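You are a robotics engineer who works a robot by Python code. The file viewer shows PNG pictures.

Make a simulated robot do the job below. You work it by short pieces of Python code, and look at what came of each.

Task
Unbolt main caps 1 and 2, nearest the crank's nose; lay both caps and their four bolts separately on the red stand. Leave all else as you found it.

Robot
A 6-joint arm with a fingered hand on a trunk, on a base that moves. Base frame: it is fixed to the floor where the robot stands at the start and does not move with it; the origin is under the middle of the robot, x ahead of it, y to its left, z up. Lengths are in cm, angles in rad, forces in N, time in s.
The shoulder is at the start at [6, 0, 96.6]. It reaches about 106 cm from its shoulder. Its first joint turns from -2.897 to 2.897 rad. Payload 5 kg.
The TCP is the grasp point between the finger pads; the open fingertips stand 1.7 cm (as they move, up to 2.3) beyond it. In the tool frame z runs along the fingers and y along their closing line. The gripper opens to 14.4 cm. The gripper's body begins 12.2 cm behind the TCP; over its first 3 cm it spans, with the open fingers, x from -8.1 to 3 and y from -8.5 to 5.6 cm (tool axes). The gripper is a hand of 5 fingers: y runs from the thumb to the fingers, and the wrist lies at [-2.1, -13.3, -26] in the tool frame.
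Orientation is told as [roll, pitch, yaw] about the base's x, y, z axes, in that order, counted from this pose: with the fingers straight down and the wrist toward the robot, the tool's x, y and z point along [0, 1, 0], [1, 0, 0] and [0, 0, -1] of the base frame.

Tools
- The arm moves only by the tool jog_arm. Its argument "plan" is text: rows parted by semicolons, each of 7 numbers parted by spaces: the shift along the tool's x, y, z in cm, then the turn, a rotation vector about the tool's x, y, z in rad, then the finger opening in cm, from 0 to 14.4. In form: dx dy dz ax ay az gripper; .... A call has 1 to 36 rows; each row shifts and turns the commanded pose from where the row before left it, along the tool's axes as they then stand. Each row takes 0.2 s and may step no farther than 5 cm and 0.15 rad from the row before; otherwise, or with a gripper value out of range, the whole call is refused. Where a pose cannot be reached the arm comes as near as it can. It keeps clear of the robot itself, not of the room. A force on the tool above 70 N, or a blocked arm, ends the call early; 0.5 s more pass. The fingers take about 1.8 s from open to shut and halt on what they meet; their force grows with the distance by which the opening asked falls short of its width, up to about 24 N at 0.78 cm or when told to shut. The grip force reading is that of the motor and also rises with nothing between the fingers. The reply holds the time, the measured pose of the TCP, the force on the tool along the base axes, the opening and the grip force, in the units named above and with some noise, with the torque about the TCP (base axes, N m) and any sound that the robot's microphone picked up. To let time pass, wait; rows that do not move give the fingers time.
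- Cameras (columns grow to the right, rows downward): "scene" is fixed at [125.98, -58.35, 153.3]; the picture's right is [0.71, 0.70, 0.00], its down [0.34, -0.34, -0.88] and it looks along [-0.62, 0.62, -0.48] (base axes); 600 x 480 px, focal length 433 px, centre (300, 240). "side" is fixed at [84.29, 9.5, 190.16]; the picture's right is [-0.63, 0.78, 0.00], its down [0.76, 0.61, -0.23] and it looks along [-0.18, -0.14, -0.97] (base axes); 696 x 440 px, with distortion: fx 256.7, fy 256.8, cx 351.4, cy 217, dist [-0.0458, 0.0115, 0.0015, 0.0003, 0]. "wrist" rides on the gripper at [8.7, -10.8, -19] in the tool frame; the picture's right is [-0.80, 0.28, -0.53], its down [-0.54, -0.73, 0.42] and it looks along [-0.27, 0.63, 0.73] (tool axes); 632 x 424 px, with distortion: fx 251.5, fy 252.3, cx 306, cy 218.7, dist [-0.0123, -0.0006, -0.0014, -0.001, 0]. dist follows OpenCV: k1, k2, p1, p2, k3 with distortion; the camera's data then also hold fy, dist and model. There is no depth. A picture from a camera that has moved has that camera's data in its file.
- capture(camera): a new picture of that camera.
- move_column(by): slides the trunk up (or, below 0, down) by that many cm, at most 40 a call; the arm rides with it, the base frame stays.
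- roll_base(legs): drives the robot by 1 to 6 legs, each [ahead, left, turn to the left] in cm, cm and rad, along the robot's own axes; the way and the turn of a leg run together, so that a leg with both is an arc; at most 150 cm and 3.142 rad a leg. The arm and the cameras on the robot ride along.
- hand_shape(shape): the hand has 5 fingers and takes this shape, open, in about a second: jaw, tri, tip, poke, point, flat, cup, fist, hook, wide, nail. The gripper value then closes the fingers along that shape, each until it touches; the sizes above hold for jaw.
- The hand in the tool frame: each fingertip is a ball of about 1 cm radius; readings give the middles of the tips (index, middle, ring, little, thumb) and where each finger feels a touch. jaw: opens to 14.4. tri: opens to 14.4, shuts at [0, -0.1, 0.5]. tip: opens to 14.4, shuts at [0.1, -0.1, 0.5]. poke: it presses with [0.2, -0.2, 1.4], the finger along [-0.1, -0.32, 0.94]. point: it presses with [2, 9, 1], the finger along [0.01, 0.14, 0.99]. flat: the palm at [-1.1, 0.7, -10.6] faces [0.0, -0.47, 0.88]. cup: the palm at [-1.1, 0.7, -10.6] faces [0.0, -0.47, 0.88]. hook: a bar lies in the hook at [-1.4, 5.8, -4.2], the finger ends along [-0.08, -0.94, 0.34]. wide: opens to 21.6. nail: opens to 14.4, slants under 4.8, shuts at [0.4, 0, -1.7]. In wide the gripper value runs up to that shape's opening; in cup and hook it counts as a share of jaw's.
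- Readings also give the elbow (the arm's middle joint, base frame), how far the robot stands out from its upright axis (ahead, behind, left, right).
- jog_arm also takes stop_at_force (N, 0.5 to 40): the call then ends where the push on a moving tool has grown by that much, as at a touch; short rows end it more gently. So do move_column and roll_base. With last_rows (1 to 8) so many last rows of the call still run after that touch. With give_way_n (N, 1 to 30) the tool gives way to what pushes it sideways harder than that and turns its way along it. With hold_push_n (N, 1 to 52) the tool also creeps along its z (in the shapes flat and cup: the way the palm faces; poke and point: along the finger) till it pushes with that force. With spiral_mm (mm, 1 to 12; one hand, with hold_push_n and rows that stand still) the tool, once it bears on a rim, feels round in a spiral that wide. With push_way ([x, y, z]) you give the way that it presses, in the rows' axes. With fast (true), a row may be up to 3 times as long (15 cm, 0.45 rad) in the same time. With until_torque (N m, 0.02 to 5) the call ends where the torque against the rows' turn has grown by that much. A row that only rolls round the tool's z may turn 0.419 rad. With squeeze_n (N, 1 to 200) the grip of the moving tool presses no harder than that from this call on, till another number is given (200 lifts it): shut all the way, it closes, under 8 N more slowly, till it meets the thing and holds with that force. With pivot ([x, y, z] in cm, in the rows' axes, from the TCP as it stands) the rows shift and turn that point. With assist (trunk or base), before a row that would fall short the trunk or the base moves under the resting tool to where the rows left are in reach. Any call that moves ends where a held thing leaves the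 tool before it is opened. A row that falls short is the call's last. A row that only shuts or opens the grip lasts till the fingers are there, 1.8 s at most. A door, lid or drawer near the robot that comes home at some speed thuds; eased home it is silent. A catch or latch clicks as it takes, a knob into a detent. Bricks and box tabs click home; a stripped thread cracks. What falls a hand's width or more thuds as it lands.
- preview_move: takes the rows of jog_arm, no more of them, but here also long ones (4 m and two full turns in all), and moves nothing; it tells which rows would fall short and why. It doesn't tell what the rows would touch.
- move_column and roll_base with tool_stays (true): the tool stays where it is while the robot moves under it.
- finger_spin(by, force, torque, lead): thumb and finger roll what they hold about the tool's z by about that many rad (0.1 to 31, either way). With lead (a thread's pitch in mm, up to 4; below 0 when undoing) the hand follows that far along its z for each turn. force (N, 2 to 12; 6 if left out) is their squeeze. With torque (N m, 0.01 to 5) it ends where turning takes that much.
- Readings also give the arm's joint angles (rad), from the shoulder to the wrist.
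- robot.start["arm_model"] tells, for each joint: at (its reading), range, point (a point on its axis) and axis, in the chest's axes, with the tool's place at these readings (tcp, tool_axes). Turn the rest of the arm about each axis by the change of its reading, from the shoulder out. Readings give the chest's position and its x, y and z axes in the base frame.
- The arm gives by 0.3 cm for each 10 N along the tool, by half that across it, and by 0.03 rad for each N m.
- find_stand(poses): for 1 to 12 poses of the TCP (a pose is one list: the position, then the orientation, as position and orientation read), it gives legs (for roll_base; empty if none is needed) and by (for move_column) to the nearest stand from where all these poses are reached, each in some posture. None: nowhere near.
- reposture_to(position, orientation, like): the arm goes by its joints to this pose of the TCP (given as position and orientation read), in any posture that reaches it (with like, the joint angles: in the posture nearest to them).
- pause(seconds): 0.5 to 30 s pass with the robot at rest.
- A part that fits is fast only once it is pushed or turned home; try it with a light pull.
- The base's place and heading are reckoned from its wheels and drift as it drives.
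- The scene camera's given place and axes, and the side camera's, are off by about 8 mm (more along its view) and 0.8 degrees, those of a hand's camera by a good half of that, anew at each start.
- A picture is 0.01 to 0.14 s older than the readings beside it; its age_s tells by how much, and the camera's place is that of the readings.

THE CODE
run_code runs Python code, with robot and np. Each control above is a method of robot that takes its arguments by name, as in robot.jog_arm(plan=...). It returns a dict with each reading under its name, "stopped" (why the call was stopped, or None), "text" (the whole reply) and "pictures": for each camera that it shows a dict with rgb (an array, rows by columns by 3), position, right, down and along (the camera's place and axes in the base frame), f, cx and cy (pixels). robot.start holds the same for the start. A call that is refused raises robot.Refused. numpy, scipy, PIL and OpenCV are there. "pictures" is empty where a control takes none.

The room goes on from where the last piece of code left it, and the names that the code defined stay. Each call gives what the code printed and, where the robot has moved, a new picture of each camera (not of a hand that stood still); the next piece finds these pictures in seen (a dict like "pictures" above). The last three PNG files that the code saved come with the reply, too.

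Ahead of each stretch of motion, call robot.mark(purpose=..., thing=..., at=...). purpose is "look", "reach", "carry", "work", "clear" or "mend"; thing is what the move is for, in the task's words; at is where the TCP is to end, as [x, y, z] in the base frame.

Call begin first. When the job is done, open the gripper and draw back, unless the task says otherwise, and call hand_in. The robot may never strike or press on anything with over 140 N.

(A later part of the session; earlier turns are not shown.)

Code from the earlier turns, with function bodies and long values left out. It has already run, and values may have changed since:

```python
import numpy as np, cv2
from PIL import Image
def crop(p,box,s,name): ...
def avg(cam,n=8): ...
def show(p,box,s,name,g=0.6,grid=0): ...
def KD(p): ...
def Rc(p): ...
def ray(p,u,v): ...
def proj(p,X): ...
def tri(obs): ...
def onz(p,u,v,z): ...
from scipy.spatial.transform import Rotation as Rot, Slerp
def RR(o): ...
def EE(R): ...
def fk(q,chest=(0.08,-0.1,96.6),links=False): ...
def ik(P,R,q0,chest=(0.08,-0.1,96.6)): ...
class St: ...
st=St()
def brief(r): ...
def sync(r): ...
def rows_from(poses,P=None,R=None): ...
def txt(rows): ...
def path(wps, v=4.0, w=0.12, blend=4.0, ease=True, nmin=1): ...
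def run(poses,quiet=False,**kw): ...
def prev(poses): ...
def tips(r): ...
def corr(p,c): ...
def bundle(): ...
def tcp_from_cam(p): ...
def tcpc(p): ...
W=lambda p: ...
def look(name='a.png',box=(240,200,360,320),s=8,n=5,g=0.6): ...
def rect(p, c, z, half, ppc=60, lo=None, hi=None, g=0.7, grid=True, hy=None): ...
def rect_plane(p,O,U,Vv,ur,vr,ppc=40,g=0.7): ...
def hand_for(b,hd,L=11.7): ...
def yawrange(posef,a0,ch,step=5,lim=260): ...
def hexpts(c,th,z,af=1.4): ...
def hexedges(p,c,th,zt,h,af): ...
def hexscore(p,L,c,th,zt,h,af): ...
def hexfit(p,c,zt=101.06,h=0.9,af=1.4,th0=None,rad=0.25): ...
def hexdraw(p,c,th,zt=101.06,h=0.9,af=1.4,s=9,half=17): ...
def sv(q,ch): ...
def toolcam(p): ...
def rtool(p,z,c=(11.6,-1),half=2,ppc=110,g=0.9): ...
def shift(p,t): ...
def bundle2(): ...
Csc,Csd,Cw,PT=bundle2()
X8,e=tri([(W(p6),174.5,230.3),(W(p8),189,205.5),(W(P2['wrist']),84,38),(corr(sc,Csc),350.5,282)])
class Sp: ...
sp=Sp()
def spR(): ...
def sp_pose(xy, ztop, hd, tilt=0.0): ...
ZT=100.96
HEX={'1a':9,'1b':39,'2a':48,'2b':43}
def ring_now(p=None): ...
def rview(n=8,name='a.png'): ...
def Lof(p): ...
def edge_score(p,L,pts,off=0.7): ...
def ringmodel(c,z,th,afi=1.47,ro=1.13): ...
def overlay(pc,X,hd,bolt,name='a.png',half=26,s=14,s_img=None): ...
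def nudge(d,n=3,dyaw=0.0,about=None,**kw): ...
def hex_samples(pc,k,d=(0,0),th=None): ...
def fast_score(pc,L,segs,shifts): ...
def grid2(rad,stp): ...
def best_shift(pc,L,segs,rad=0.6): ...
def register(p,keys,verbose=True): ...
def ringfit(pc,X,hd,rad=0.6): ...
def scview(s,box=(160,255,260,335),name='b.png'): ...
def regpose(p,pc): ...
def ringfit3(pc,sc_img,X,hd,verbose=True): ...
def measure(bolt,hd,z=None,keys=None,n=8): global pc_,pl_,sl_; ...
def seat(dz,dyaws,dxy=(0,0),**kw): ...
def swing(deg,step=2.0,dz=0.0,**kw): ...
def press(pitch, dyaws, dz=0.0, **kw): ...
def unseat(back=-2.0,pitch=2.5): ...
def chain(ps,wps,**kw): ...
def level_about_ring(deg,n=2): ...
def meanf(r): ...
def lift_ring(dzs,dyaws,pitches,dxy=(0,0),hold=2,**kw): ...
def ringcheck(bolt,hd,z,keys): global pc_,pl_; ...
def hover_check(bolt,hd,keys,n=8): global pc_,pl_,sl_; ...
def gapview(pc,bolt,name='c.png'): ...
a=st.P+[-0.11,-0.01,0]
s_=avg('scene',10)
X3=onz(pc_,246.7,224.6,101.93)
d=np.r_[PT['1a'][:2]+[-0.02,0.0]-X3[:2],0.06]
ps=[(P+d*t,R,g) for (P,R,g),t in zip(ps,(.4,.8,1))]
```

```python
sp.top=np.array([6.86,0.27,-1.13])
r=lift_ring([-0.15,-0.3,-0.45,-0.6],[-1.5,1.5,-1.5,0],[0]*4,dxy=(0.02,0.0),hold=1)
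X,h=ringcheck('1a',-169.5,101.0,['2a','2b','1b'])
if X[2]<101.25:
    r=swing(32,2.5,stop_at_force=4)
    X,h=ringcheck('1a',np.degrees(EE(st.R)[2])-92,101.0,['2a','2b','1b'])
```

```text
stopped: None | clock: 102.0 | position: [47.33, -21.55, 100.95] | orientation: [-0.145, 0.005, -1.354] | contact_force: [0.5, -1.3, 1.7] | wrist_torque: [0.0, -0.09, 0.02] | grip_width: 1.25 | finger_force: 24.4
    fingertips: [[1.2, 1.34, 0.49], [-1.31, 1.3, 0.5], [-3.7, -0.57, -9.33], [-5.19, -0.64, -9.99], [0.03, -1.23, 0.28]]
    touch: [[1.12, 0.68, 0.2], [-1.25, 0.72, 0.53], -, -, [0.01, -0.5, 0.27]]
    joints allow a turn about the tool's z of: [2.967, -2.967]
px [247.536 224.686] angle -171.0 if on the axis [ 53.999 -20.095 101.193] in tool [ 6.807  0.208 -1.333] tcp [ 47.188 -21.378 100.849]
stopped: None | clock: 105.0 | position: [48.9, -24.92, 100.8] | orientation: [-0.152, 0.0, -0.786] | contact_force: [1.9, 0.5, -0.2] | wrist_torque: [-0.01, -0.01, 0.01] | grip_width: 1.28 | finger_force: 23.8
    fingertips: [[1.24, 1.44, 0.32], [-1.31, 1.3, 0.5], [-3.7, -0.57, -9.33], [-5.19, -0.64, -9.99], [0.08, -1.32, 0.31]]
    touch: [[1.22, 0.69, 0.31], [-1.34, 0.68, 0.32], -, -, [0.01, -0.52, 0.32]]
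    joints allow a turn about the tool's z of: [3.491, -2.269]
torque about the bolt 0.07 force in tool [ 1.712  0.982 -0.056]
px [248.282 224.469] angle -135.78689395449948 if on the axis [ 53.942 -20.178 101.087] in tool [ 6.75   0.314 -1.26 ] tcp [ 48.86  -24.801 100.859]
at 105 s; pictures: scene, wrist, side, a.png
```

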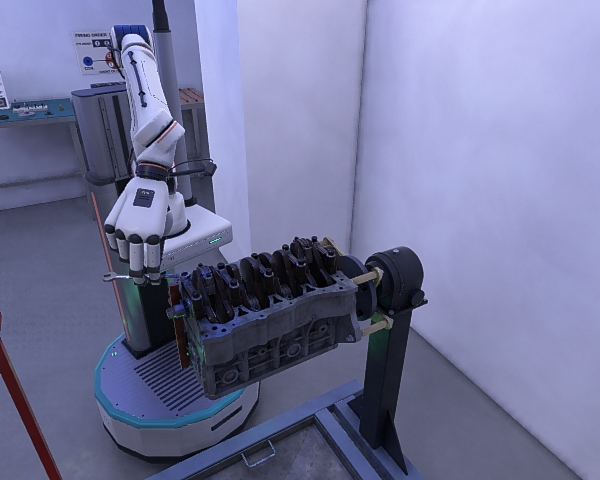

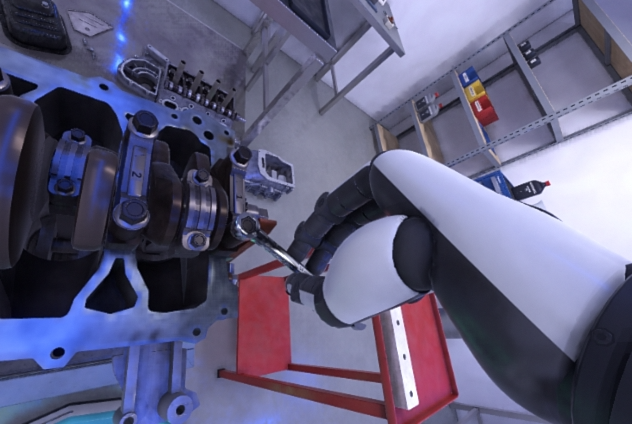

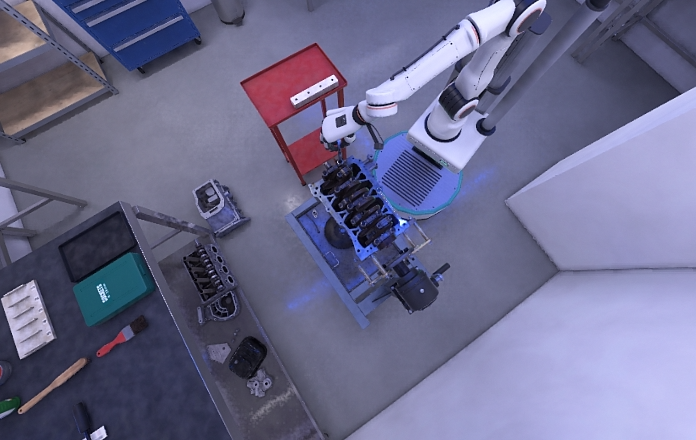

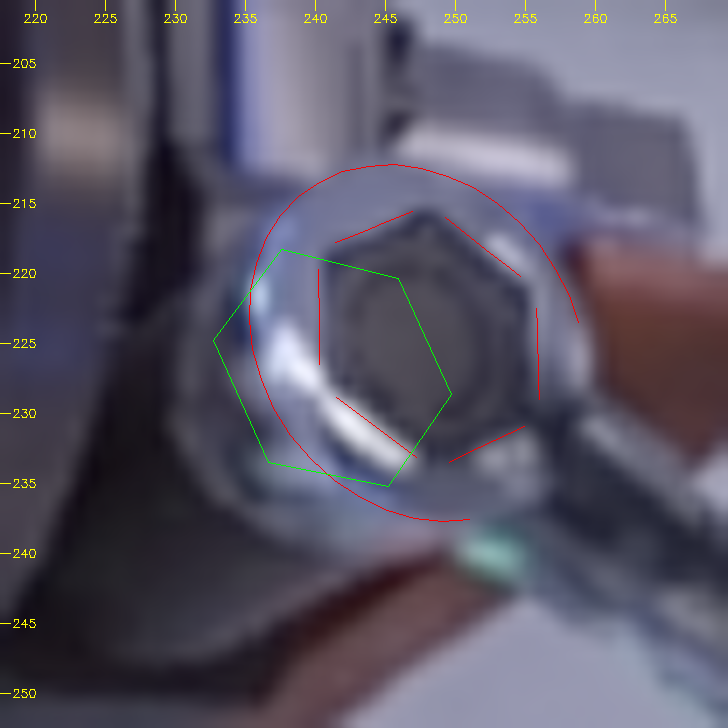

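```python
sp.top=np.array([6.8,0.3,-1.25])
r=lift_ring([0.05,0.1,0.18,0.26,0.35],[-1,-3,0,-3,-2],[0,1.2,2.4,3.6,4.5],dxy=(0.05,0.03))
X,h=ringcheck('1a',-139,101.6,['2a','2b','1b'])
```

```text
stopped: None | clock: 106.5 | position: [48.74, -24.68, 101.16] | orientation: [-0.065, 0.004, -0.823] | contact_force: [0.1, -0.6, -0.4] | wrist_torque: [-0.01, -0.01, -0.04] | grip_width: 1.28 | finger_force: 24.1
    mean force: [-0.12, -0.3, -0.74]
    fingertips: [[1.24, 1.44, 0.32], [-1.31, 1.3, 0.5], [-3.7, -0.57, -9.33], [-5.19, -0.64, -9.99], [0.08, -1.32, 0.31]]
    touch: [[1.2, 0.63, 0.39], [-1.25, 0.67, 0.34], -, -, [-0.03, -0.57, 0.31]]
    joints allow a turn about the tool's z of: [3.491, -0.175]
px [246.835 225.103] angle -142.0 if on the axis [ 54.017 -20.157 101.734] in tool [ 6.82   0.237 -1.178] tcp [ 48.794 -24.649 101.021]
at 107 s; pictures: scene, wrist, side, a.png
```

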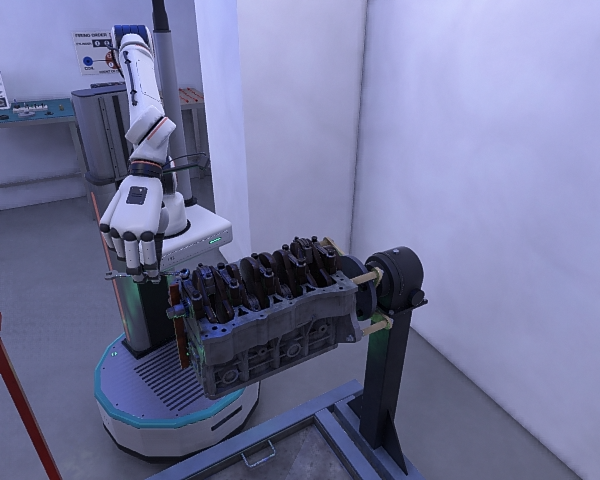

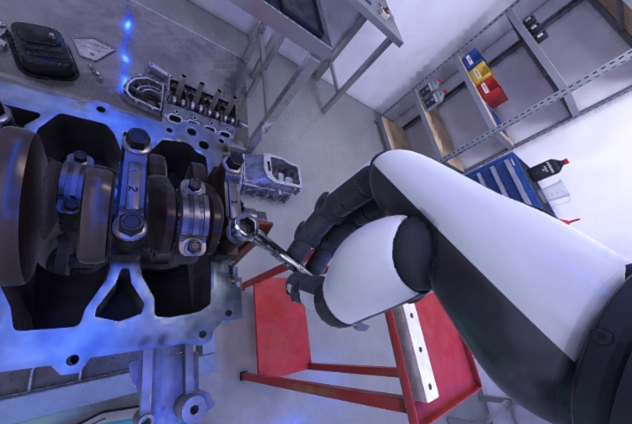

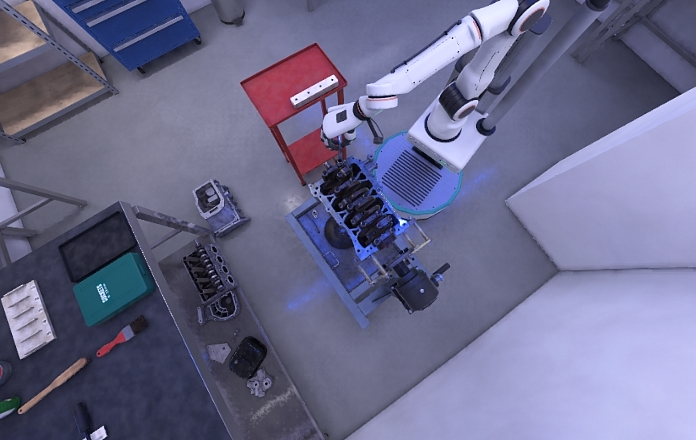

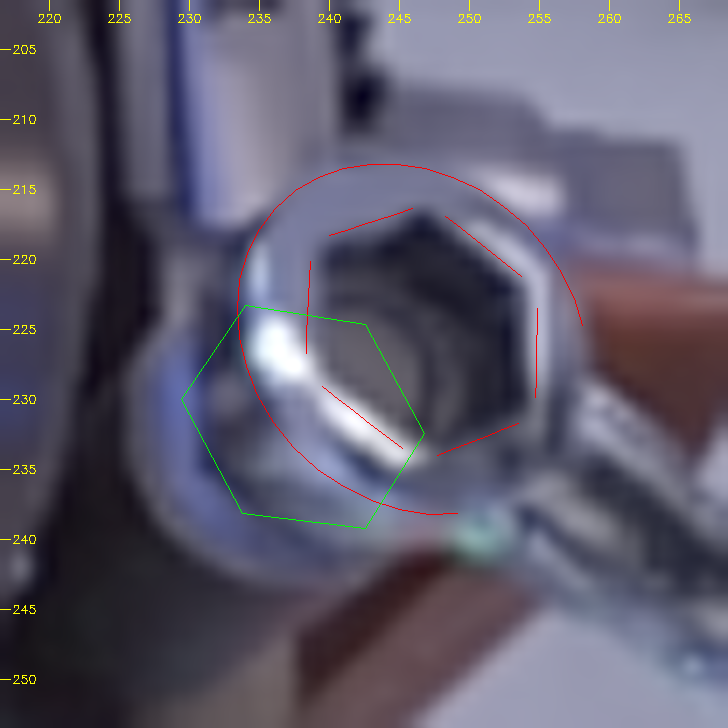

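```python
sp.top=np.array([6.83,0.24,-1.17])
Pq,Rq=regpose(pl_,pc_); st.P,st.R=Pq,Rq
HEX['1a']=39
goal=sp_pose(PT['2a'][:2]+[-0.04,0.0],102.1,-191)
robot.mark(purpose='carry',thing='spanner to the near bolt of main cap 2',at=goal[0].tolist())
ps=[(st.P+[0,0,z],st.R,0.0) for z in (0.2,0.5,0.9)]
ps=chain(ps,[sp_pose((53.6,-19.5),103.6,-146),sp_pose((55.3,-13),103.5,-187),goal],v=1.8,w=0.12,blend=1.5)
prev(ps); r=run(ps)
pcx=register(avg('wrist',6),['1b','3a','2b','3b'],False); print(hexfit(pcx,PT['1a'],zt=ZT))
X,h=hover_check('2a',-191,['1a','3a','2b','3b','1b']); gapview(pc_,'2a')
```

```text
every row is in reach
fingertips at the last pose, as now bent (base frame): [[50.0, -12.7, 101.6], [47.6, -12.3, 101.9], [47.3, -10.3, 111.9], [45.9, -9.9, 112.9], [49.4, -9.8, 101.9]]
stopped: None | clock: 110.4 | position: [49.11, -11.16, 102.04] | orientation: [-0.162, 0.001, -1.736] | contact_force: [0.2, -0.2, -1.6] | wrist_torque: [0.0, -0.01, -0.05] | grip_width: 1.26 | finger_force: 24.5
    fingertips: [[1.19, 1.36, 0.49], [-1.31, 1.3, 0.5], [-3.7, -0.57, -9.33], [-5.19, -0.64, -9.99], [-0.01, -1.25, 0.29]]
    touch: [[1.2, 0.65, 0.45], [-1.31, 0.73, 0.47], -, -, [-0.01, -0.48, 0.31]]
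    joints allow a turn about the tool's z of: [1.222, -3.491]
(array([ 53.945, -20.17 ]), np.float64(43.014497191428354), np.float64(16.463539182311415))
cam shift [-0.02  0.07] {'1a': [-0.11, -0.06], '3a': [0.03, 0.01], '2b': [0.0, -0.04], '3b': [0.01, 0.03], '1b': [0.03, -0.05]}
ring [ 56.027 -12.329 102.25 ] angle -191.0 scene sideways residual 0.15 px [246.745 224.445]
model [ 55.944 -12.372 102.09 ] wrist-only [ 55.964 -12.422 102.09 ] offset [-0.11  -0.016  1.131] | with scene [-0.048  0.077  1.291] | geometric handle 168.9
at 110 s; pictures: scene, wrist, side, a.png, c.png
```

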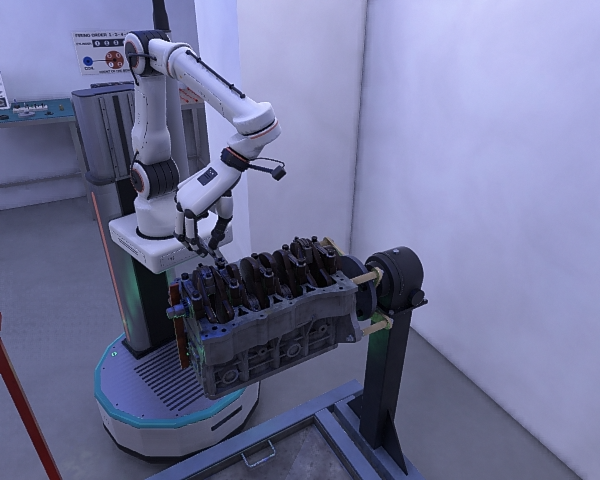

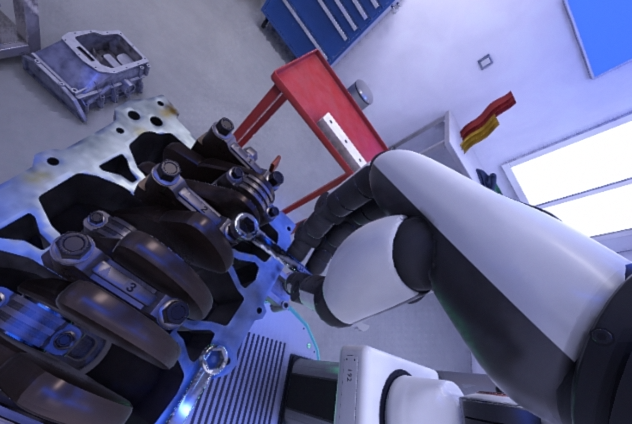

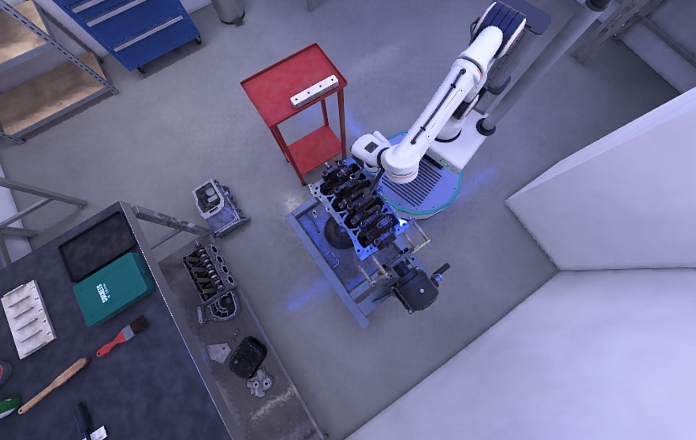

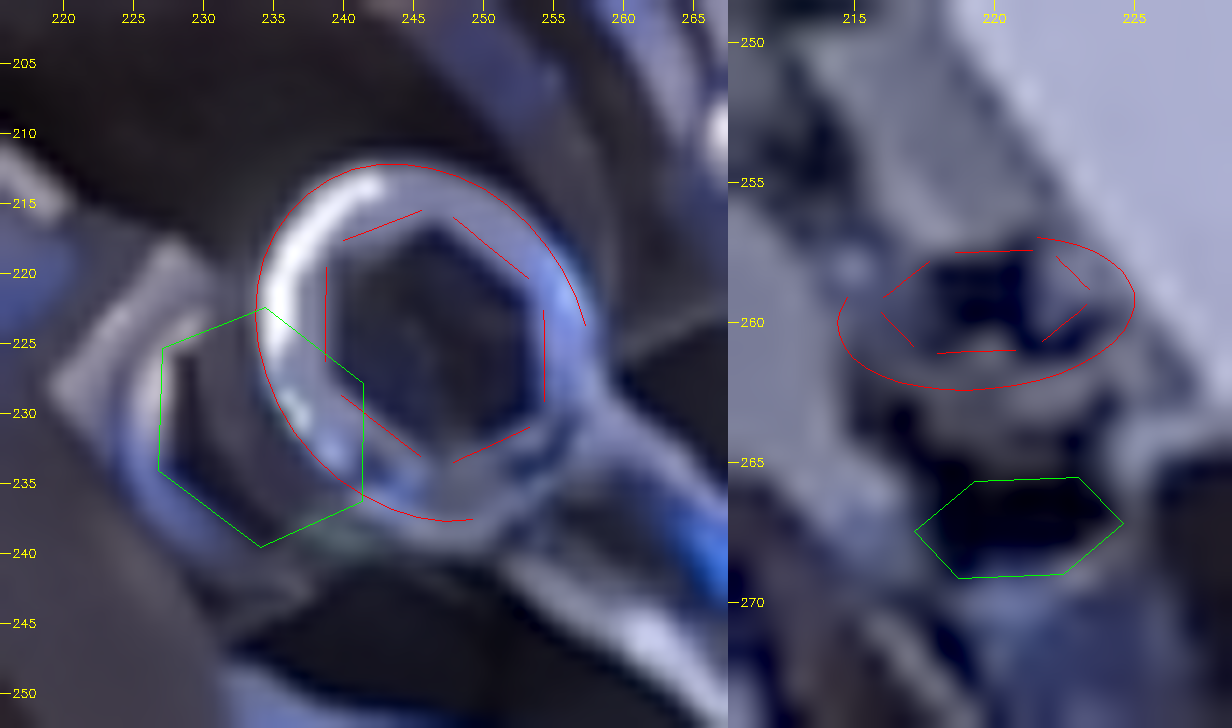

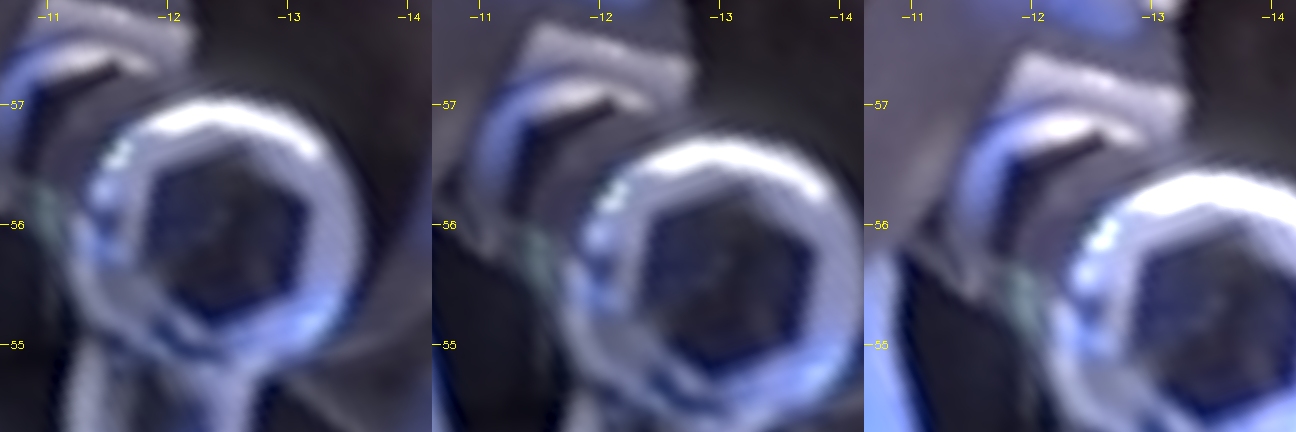

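```python
HEX['1a']=42; HEX['1b']=13.5; HEX['2b']=15.5
robot.mark(purpose='work',thing='near bolt of main cap 2',at=(st.P+[0.08,0.03,-1.1]).tolist())
a=st.P+[0.08,0.03,0]
r=run([(a+[0,0,z],st.R,0.0) for z in (-0.05,-0.15,-0.27,-0.33)])
X,h=hover_check('2a',-191,['1a','3a','2b','3b','1b']); gapview(pc_,'2a')
```

```text
stopped: None | clock: 111.5 | position: [49.23, -10.92, 101.86] | orientation: [-0.164, 0.0, -1.734] | contact_force: [-0.4, -0.6, -1.8] | wrist_torque: [-0.01, -0.01, 0.02] | grip_width: 1.26 | finger_force: 23.8
    fingertips: [[1.19, 1.36, 0.49], [-1.31, 1.3, 0.5], [-3.7, -0.57, -9.33], [-5.19, -0.64, -9.99], [-0.01, -1.25, 0.29]]
    touch: [[1.19, 0.62, 0.36], [-1.28, 0.7, 0.42], -, -, [0.1, -0.47, 0.26]]
    joints allow a turn about the tool's z of: [1.222, -3.491]
cam shift [-0.07  0.05] {'1a': [-0.03, 0.02], '3a': [0.03, -0.07], '2b': [-0.01, 0.01], '3b': [-0.03, 0.02], '1b': [0.04, 0.07]}
ring [ 56.048 -12.35  101.981] angle -189.5 scene sideways residual -0.12 px [247.943 223.954]
model [ 55.984 -12.4   101.641] wrist-only [ 55.914 -12.55  101.641] offset [-0.161 -0.144  0.682] | with scene [-0.026  0.056  1.022] | geometric handle 168.0
at 112 s; pictures: scene, wrist, side, a.png, c.png
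```

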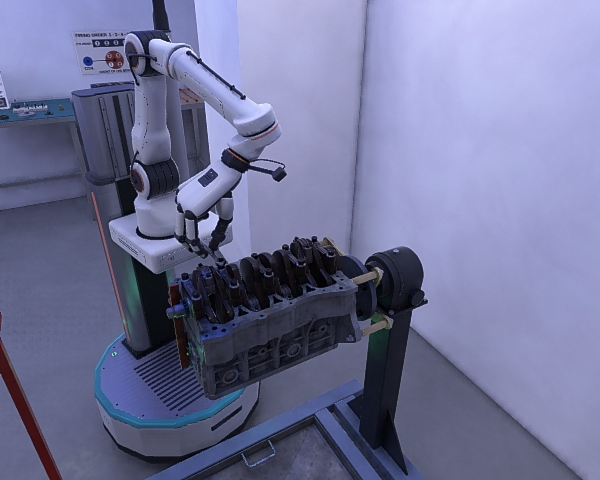

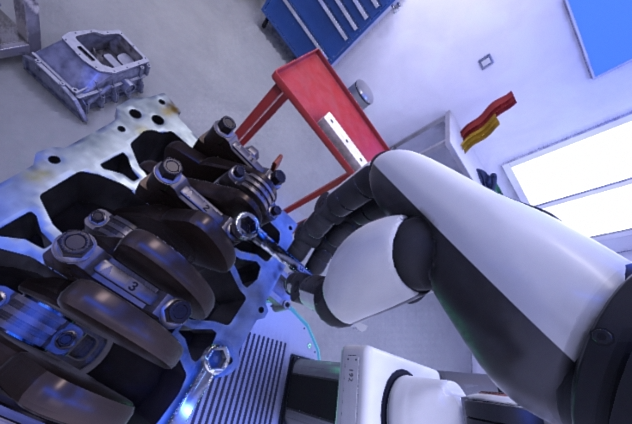

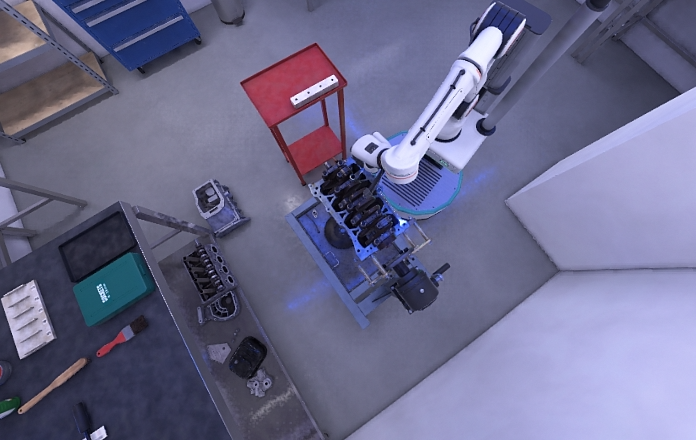

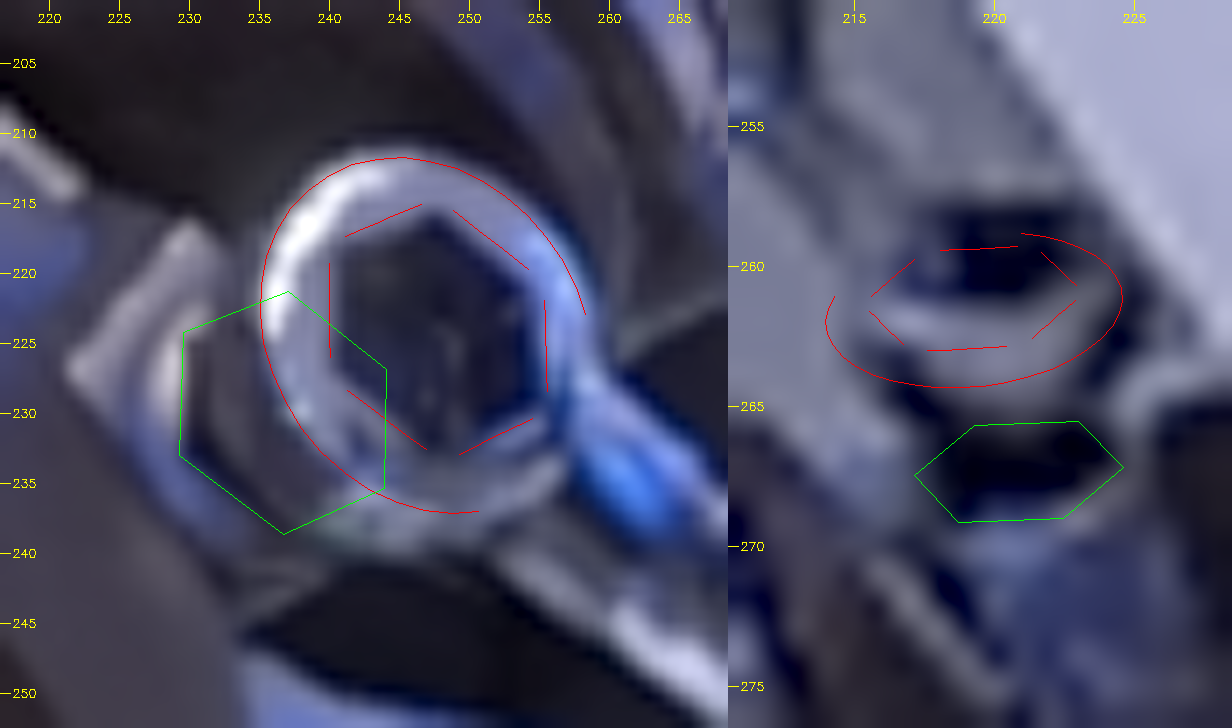

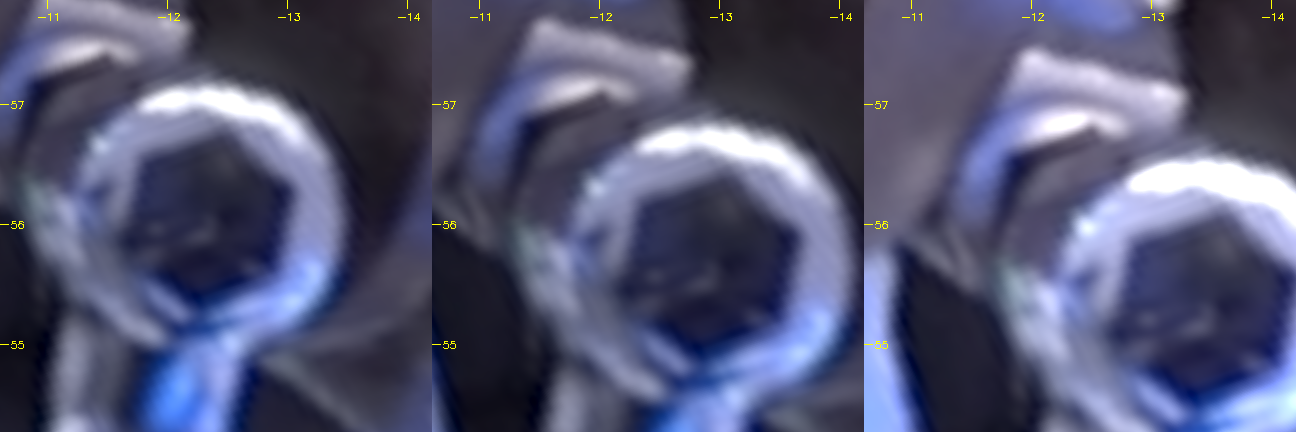

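```python
sp.top=np.array([6.82,0.24,-1.36])
def circle(rad,dz,pitch,yaw=2.0,n=8,ph=0.0,cxy=(0,0)):
    P0_,R0_=st.P.copy(),st.R.copy(); c=P0_+R0_@sp.top; g=P0_+R0_@np.array([0,0.05,0.42]); ax=R0_@spR()[:,1]; ps=[]
    for i in range(n+1):
        t=min(1,(i+1)/n); a=ph+2*np.pi*i/n; rr=rad if i<n else 0
        A=Rot.from_rotvec(-ax*np.radians(pitch*t)).as_matrix(); P=g+A@(P0_-g); R=A@R0_
        Q=Rot.from_rotvec([0,0,np.radians(yaw*np.sin(2*a)*(i<n))]).as_matrix()
        ps.append((c+Q@(P-c)+[cxy[0]+rr*np.cos(a),cxy[1]+rr*np.sin(a),dz*t],Q@R,st.g))
    return run(ps+[ps[-1]]*2)
r=circle(0.09,-0.1,2.0,cxy=(0.03,0.0))
X,h=ringcheck('2a',-191,101.6,['1a','3a','2b','3b','1b']); gapview(pc_,'2a')
```

```text
stopped: None | clock: 113.8 | position: [49.25, -10.91, 101.83] | orientation: [-0.202, 0.004, -1.735] | contact_force: [2.1, 0.6, -0.8] | wrist_torque: [0.03, -0.02, -0.01] | grip_width: 1.26 | finger_force: 23.3
    mean force: [1.1, 0.05, -1.51]
    fingertips: [[1.14, 1.45, 0.49], [-1.25, 1.43, 0.42], [-3.7, -0.57, -9.33], [-5.19, -0.64, -9.99], [-0.01, -1.25, 0.29]]
    touch: [[1.16, 0.66, 0.37], [-1.3, 0.57, 0.39], -, -, [-0.03, -0.52, 0.31]]
    joints allow a turn about the tool's z of: [1.047, -3.491]
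px [247.128 223.851] angle -192.5 if on the axis [ 56.055 -12.37  101.509] in tool [ 6.845  0.378 -1.142] tcp [ 49.275 -10.863 101.769]
at 114 s; pictures: scene, wrist, side, a.png, c.png
```

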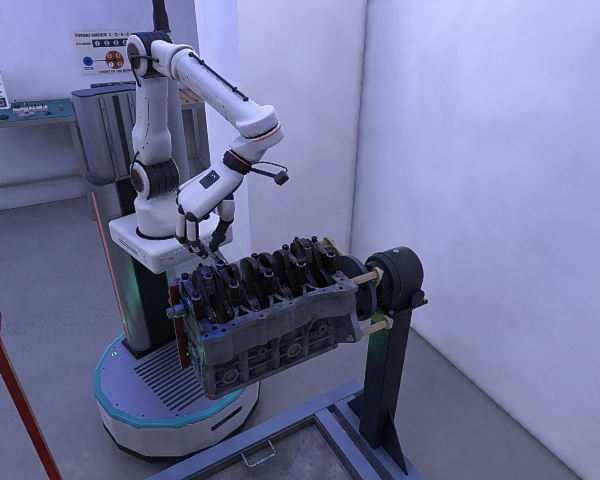

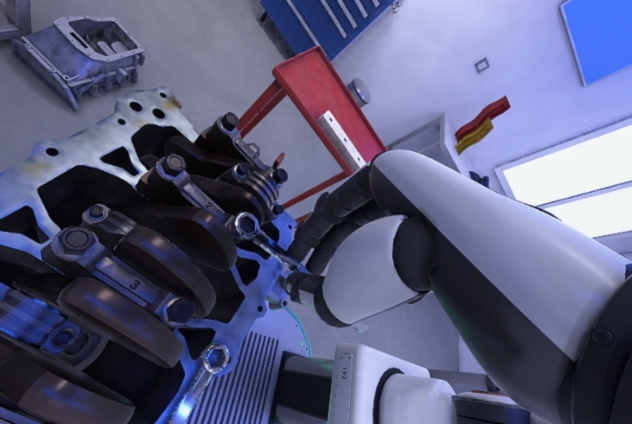

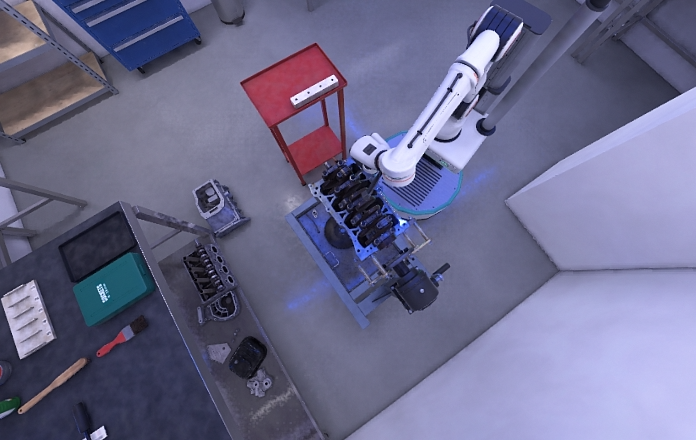

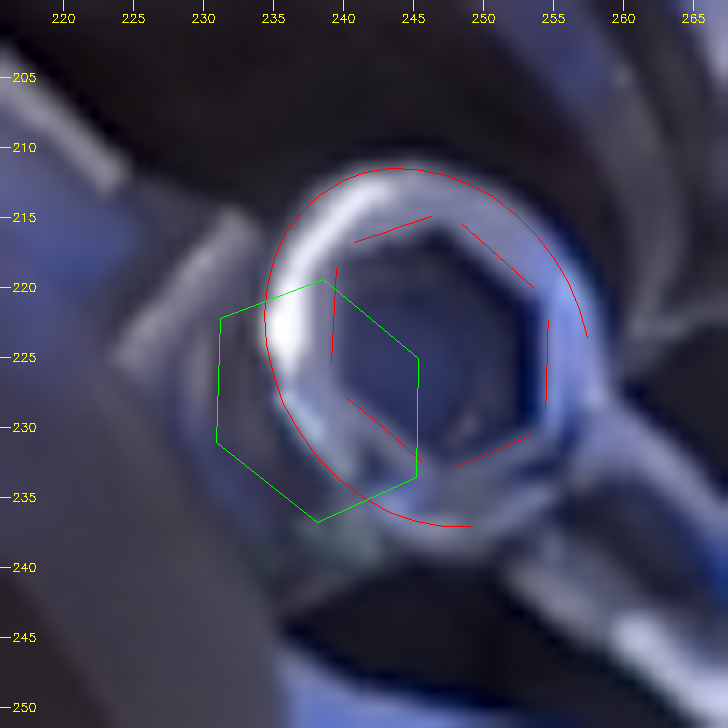

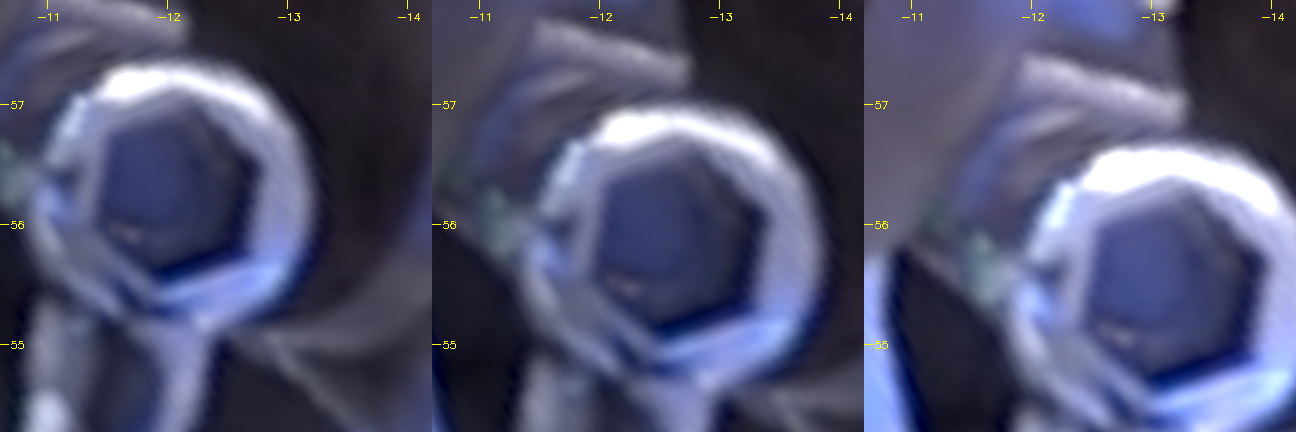

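```python
sp.top=np.array([6.84,0.36,-1.15])
r=lift_ring([-0.18,-0.35,-0.5,-0.68],[-1,1,-1.5,0],[0]*4,dxy=(0.035,0.0),hold=1)
X,h=ringcheck('2a',-191,101.0,['1a','3a','2b','3b','1b'])
if X[2]<101.25:
    r=swing(32,2.5,stop_at_force=3)
    X,h=ringcheck('2a',np.degrees(EE(st.R)[2])-92,101.0,['1a','2b','1b'])
```

```text
stopped: None | clock: 114.9 | position: [49.25, -11.14, 101.15] | orientation: [-0.202, 0.0, -1.737] | contact_force: [2.1, 0.1, -0.3] | wrist_torque: [-0.02, -0.05, 0.0] | grip_width: 1.25 | finger_force: 24.5
    fingertips: [[1.19, 1.39, 0.51], [-1.28, 1.38, 0.48], [-3.7, -0.57, -9.33], [-5.19, -0.64, -9.99], [-0.01, -1.25, 0.29]]
    touch: [[1.18, 0.72, 0.28], [-1.34, 0.68, 0.43], -, -, [-0.03, -0.5, 0.35]]
    joints allow a turn about the tool's z of: [1.047, -3.491]
px [248.115 223.863] angle -189.5 if on the axis [ 56.013 -12.338 101.133] in tool [ 6.799  0.299 -1.352] tcp [ 49.224 -10.9   101.179]
stopped: stopped in row 7: the force on the tool changed by as much as was asked; the commanded pose now lies on the row's line, as far along as the tool got | clock: 116.7 | position: [49.06, -12.52, 101.13] | orientation: [-0.205, -0.004, -1.533] | contact_force: [1.8, 1.1, -1.1] | wrist_torque: [0.02, -0.05, -0.01] | grip_width: 1.22 | finger_force: 23.8
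    fingertips: [[1.19, 1.39, 0.51], [-1.28, 1.38, 0.48], [-3.7, -0.57, -9.33], [-5.19, -0.64, -9.99], [-0.01, -1.25, 0.29]]
    touch: [[1.22, 0.75, 0.38], [-1.24, 0.73, 0.38], -, -, [-0.04, -0.65, 0.4]]
    joints allow a turn about the tool's z of: [1.396, -3.316]
    stopped in row 7: the force on the tool changed by as much as was asked; the commanded pose now lies on the row's line, as far along as the tool got
torque about the bolt -0.09 force in tool [ 2.025 -1.036  0.698]
px [248.093 223.93 ] angle -176.8344299935552 if on the axis [ 56.031 -12.373 101.02 ] in tool [ 6.802  0.287 -1.358] tcp [ 49.088 -12.361 101.049]
at 117 s; pictures: scene, wrist, side, a.png
```

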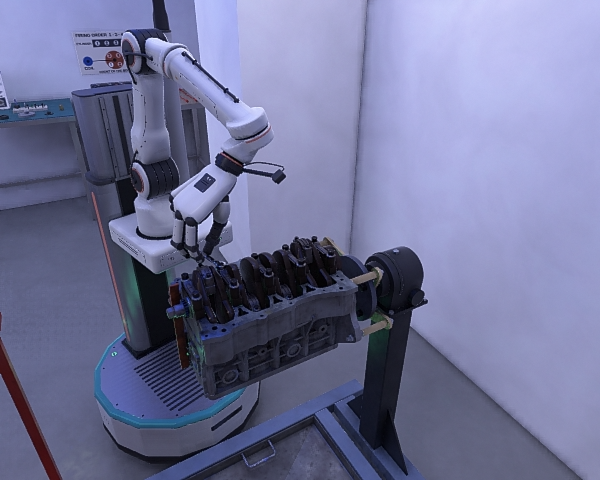

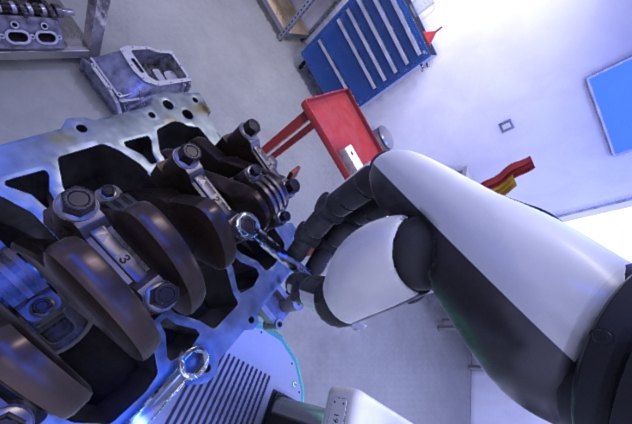

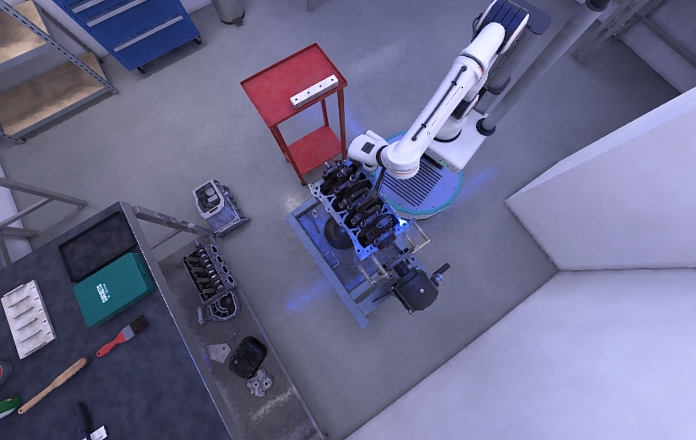

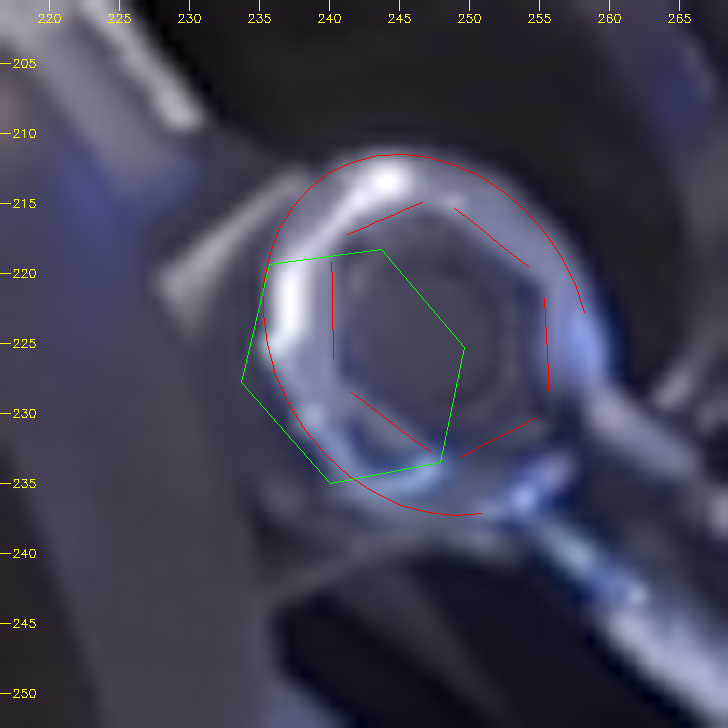

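```python
sp.top=np.array([6.8,0.29,-1.35])
r=swing(22,3.0,stop_at_force=15)
f=np.array(r['contact_force']); print(f)
r=run([(st.P,st.R,0.0)]*2); f=meanf(r)
r=lift_ring([0.02,0.05,0.1,0.16,0.25],[-1,-3,0,-3,-2],[0,1.2,2.4,3.6,4.8],dxy=np.clip(f[:2]*0.03,-.08,.08))
X,h=ringcheck('2a',np.degrees(EE(st.R)[2])-92,101.6,['1a','2b','1b'])
```

```text
stopped: None | clock: 118.7 | position: [49.57, -15.2, 101.08] | orientation: [-0.204, 0.002, -1.149] | contact_force: [2.6, 1.7, -0.4] | wrist_torque: [0.03, -0.04, 0.01] | grip_width: 1.22 | finger_force: 23.8
    fingertips: [[1.19, 1.39, 0.51], [-1.28, 1.38, 0.48], [-3.7, -0.57, -9.33], [-5.19, -0.64, -9.99], [-0.01, -1.25, 0.29]]
    touch: [[1.21, 0.67, 0.39], [-1.31, 0.68, 0.41], -, -, [0.0, -0.51, 0.34]]
    joints allow a turn about the tool's z of: [1.92, -2.793]
torque about the bolt -0.03 force in tool [ 3.085 -0.488 -0.235]
[ 2.6  1.7 -0.4]
stopped: None | clock: 119.2 | position: [49.56, -15.2, 101.09] | orientation: [-0.204, 0.0, -1.149] | contact_force: [2.8, 0.8, -1.3] | wrist_torque: [0.03, -0.01, 0.02] | grip_width: 1.22 | finger_force: 24.2
    mean force: [3.28, 1.14, -1.11]
    fingertips: [[1.19, 1.39, 0.51], [-1.28, 1.38, 0.48], [-3.7, -0.57, -9.33], [-5.19, -0.64, -9.99], [-0.01, -1.25, 0.29]]
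    touch: [[1.29, 0.74, 0.4], [-1.24, 0.71, 0.32], -, -, [0.04, -0.41, 0.36]]
    joints allow a turn about the tool's z of: [1.92, -2.793]
stopped: None | clock: 121.4 | position: [49.54, -14.93, 101.27] | orientation: [-0.119, -0.001, -1.186] | contact_force: [-1.7, 0.0, -1.2] | wrist_torque: [-0.01, 0.0, 0.02] | grip_width: 1.22 | finger_force: 24.1
    mean force: [-0.41, -0.58, -0.81]
    fingertips: [[1.19, 1.39, 0.51], [-1.28, 1.38, 0.48], [-3.7, -0.57, -9.33], [-5.19, -0.64, -9.99], [-0.01, -1.25, 0.29]]
    touch: [[1.09, 0.7, 0.28], [-1.33, 0.65, 0.42], -, -, [-0.03, -0.5, 0.29]]
    joints allow a turn about the tool's z of: [2.967, -2.967]
px [248.977 224.355] angle -159.8103731924876 if on the axis [ 55.903 -12.409 101.726] in tool [ 6.688  0.459 -1.1  ] tcp [ 49.457 -14.533 101.44 ]
at 121 s; pictures: scene, wrist, side, a.png
```

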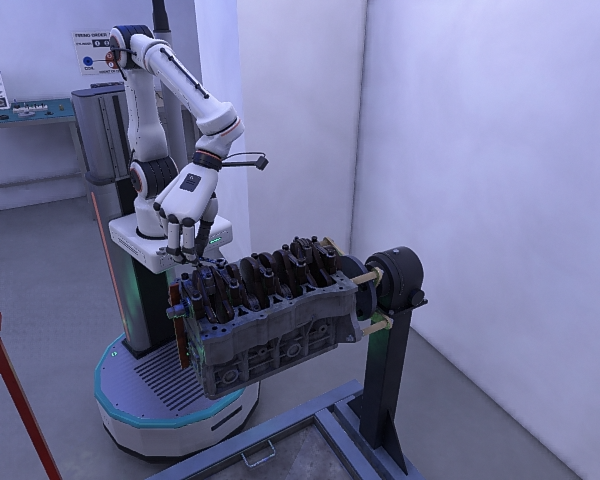

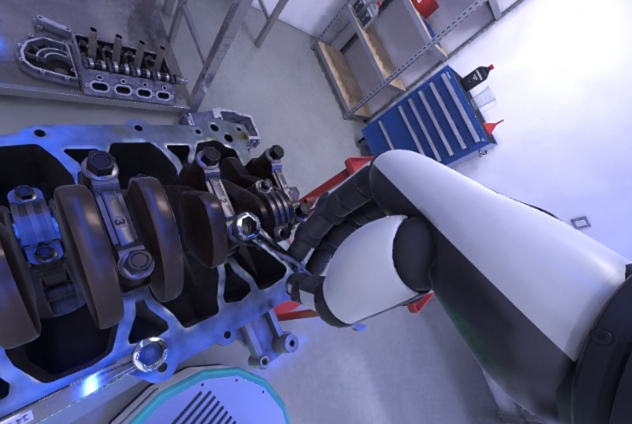

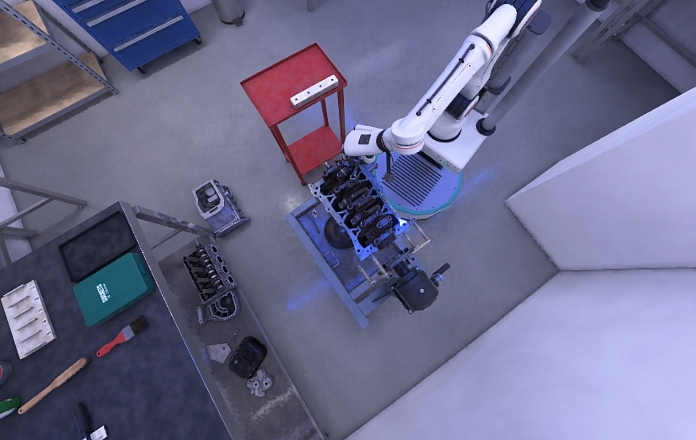

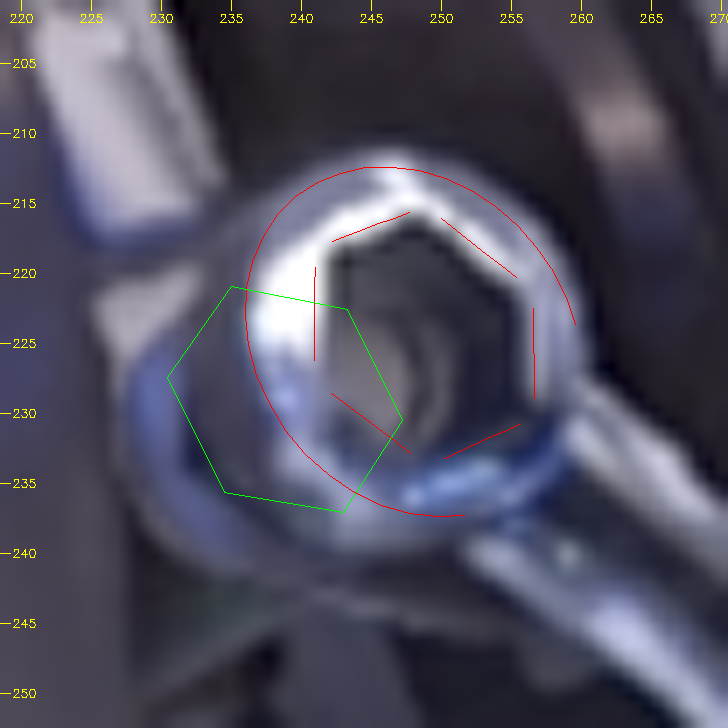

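```python
sp.top=np.array([6.76,0.32,-1.3])
HEX['2a']=21
inw=np.array([-0.904,0.427])
home=X8[:2]+0.3*inw
goal=sp_pose(home,97.6,-115.3)
robot.mark(purpose='carry',thing='spanner back to the far rail',at=(goal[0]-[0,0,0.9]).tolist())
ps=[(st.P+[0,0,z],st.R,0.0) for z in (0.2,0.5,1.0)]
ps=chain(ps,[sp_pose((57,-11.5),106,-155),sp_pose(home+[-1.5,-1.5],106,-118),sp_pose(home,102,-115.3),goal],v=2.8,w=0.1,blend=2.5)
prev(ps); r=run(ps)
p=avg('wrist',8); pc=register(p,['4b'],True); Pq,Rq=regpose(p,pc); print(Pq+Rq@sp.top)
Image.fromarray(rect(W(p),(73,3),97.4,6,55,hy=9,lo=0,hi=240,g=.8)).save('a.png')
s_=avg('scene',8); show(s_,(260,250,370,320),10,'b.png',grid=10)
```

```text
every row is in reach
fingertips at the last pose, as now bent (base frame): [[74.6, 2.3, 96.9], [73.6, 0.0, 97.4], [71.7, 0.4, 107.5], [71.0, -0.9, 108.4], [71.6, 2.3, 97.4]]
stopped: None | clock: 126.3 | position: [72.8, 1.96, 97.59] | orientation: [-0.191, 0.011, -0.406] | contact_force: [0.3, 0.4, -0.6] | wrist_torque: [0.02, 0.03, 0.03] | grip_width: 1.22 | finger_force: 23.9
    fingertips: [[1.23, 1.49, 0.48], [-1.28, 1.38, 0.48], [-3.7, -0.57, -9.33], [-5.19, -0.64, -9.99], [-0.01, -1.25, 0.29]]
    touch: [[1.17, 0.7, 0.44], [-1.32, 0.68, 0.37], -, -, [-0.04, -0.47, 0.41]]
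    joints allow a turn about the tool's z of: [1.396, -2.094]
cam shift [0.02 0.16] {'4b': [0.0, 0.0]}
[75.802  8.206 97.589]
at 126 s; pictures: scene, wrist, side, a.png, b.png
```

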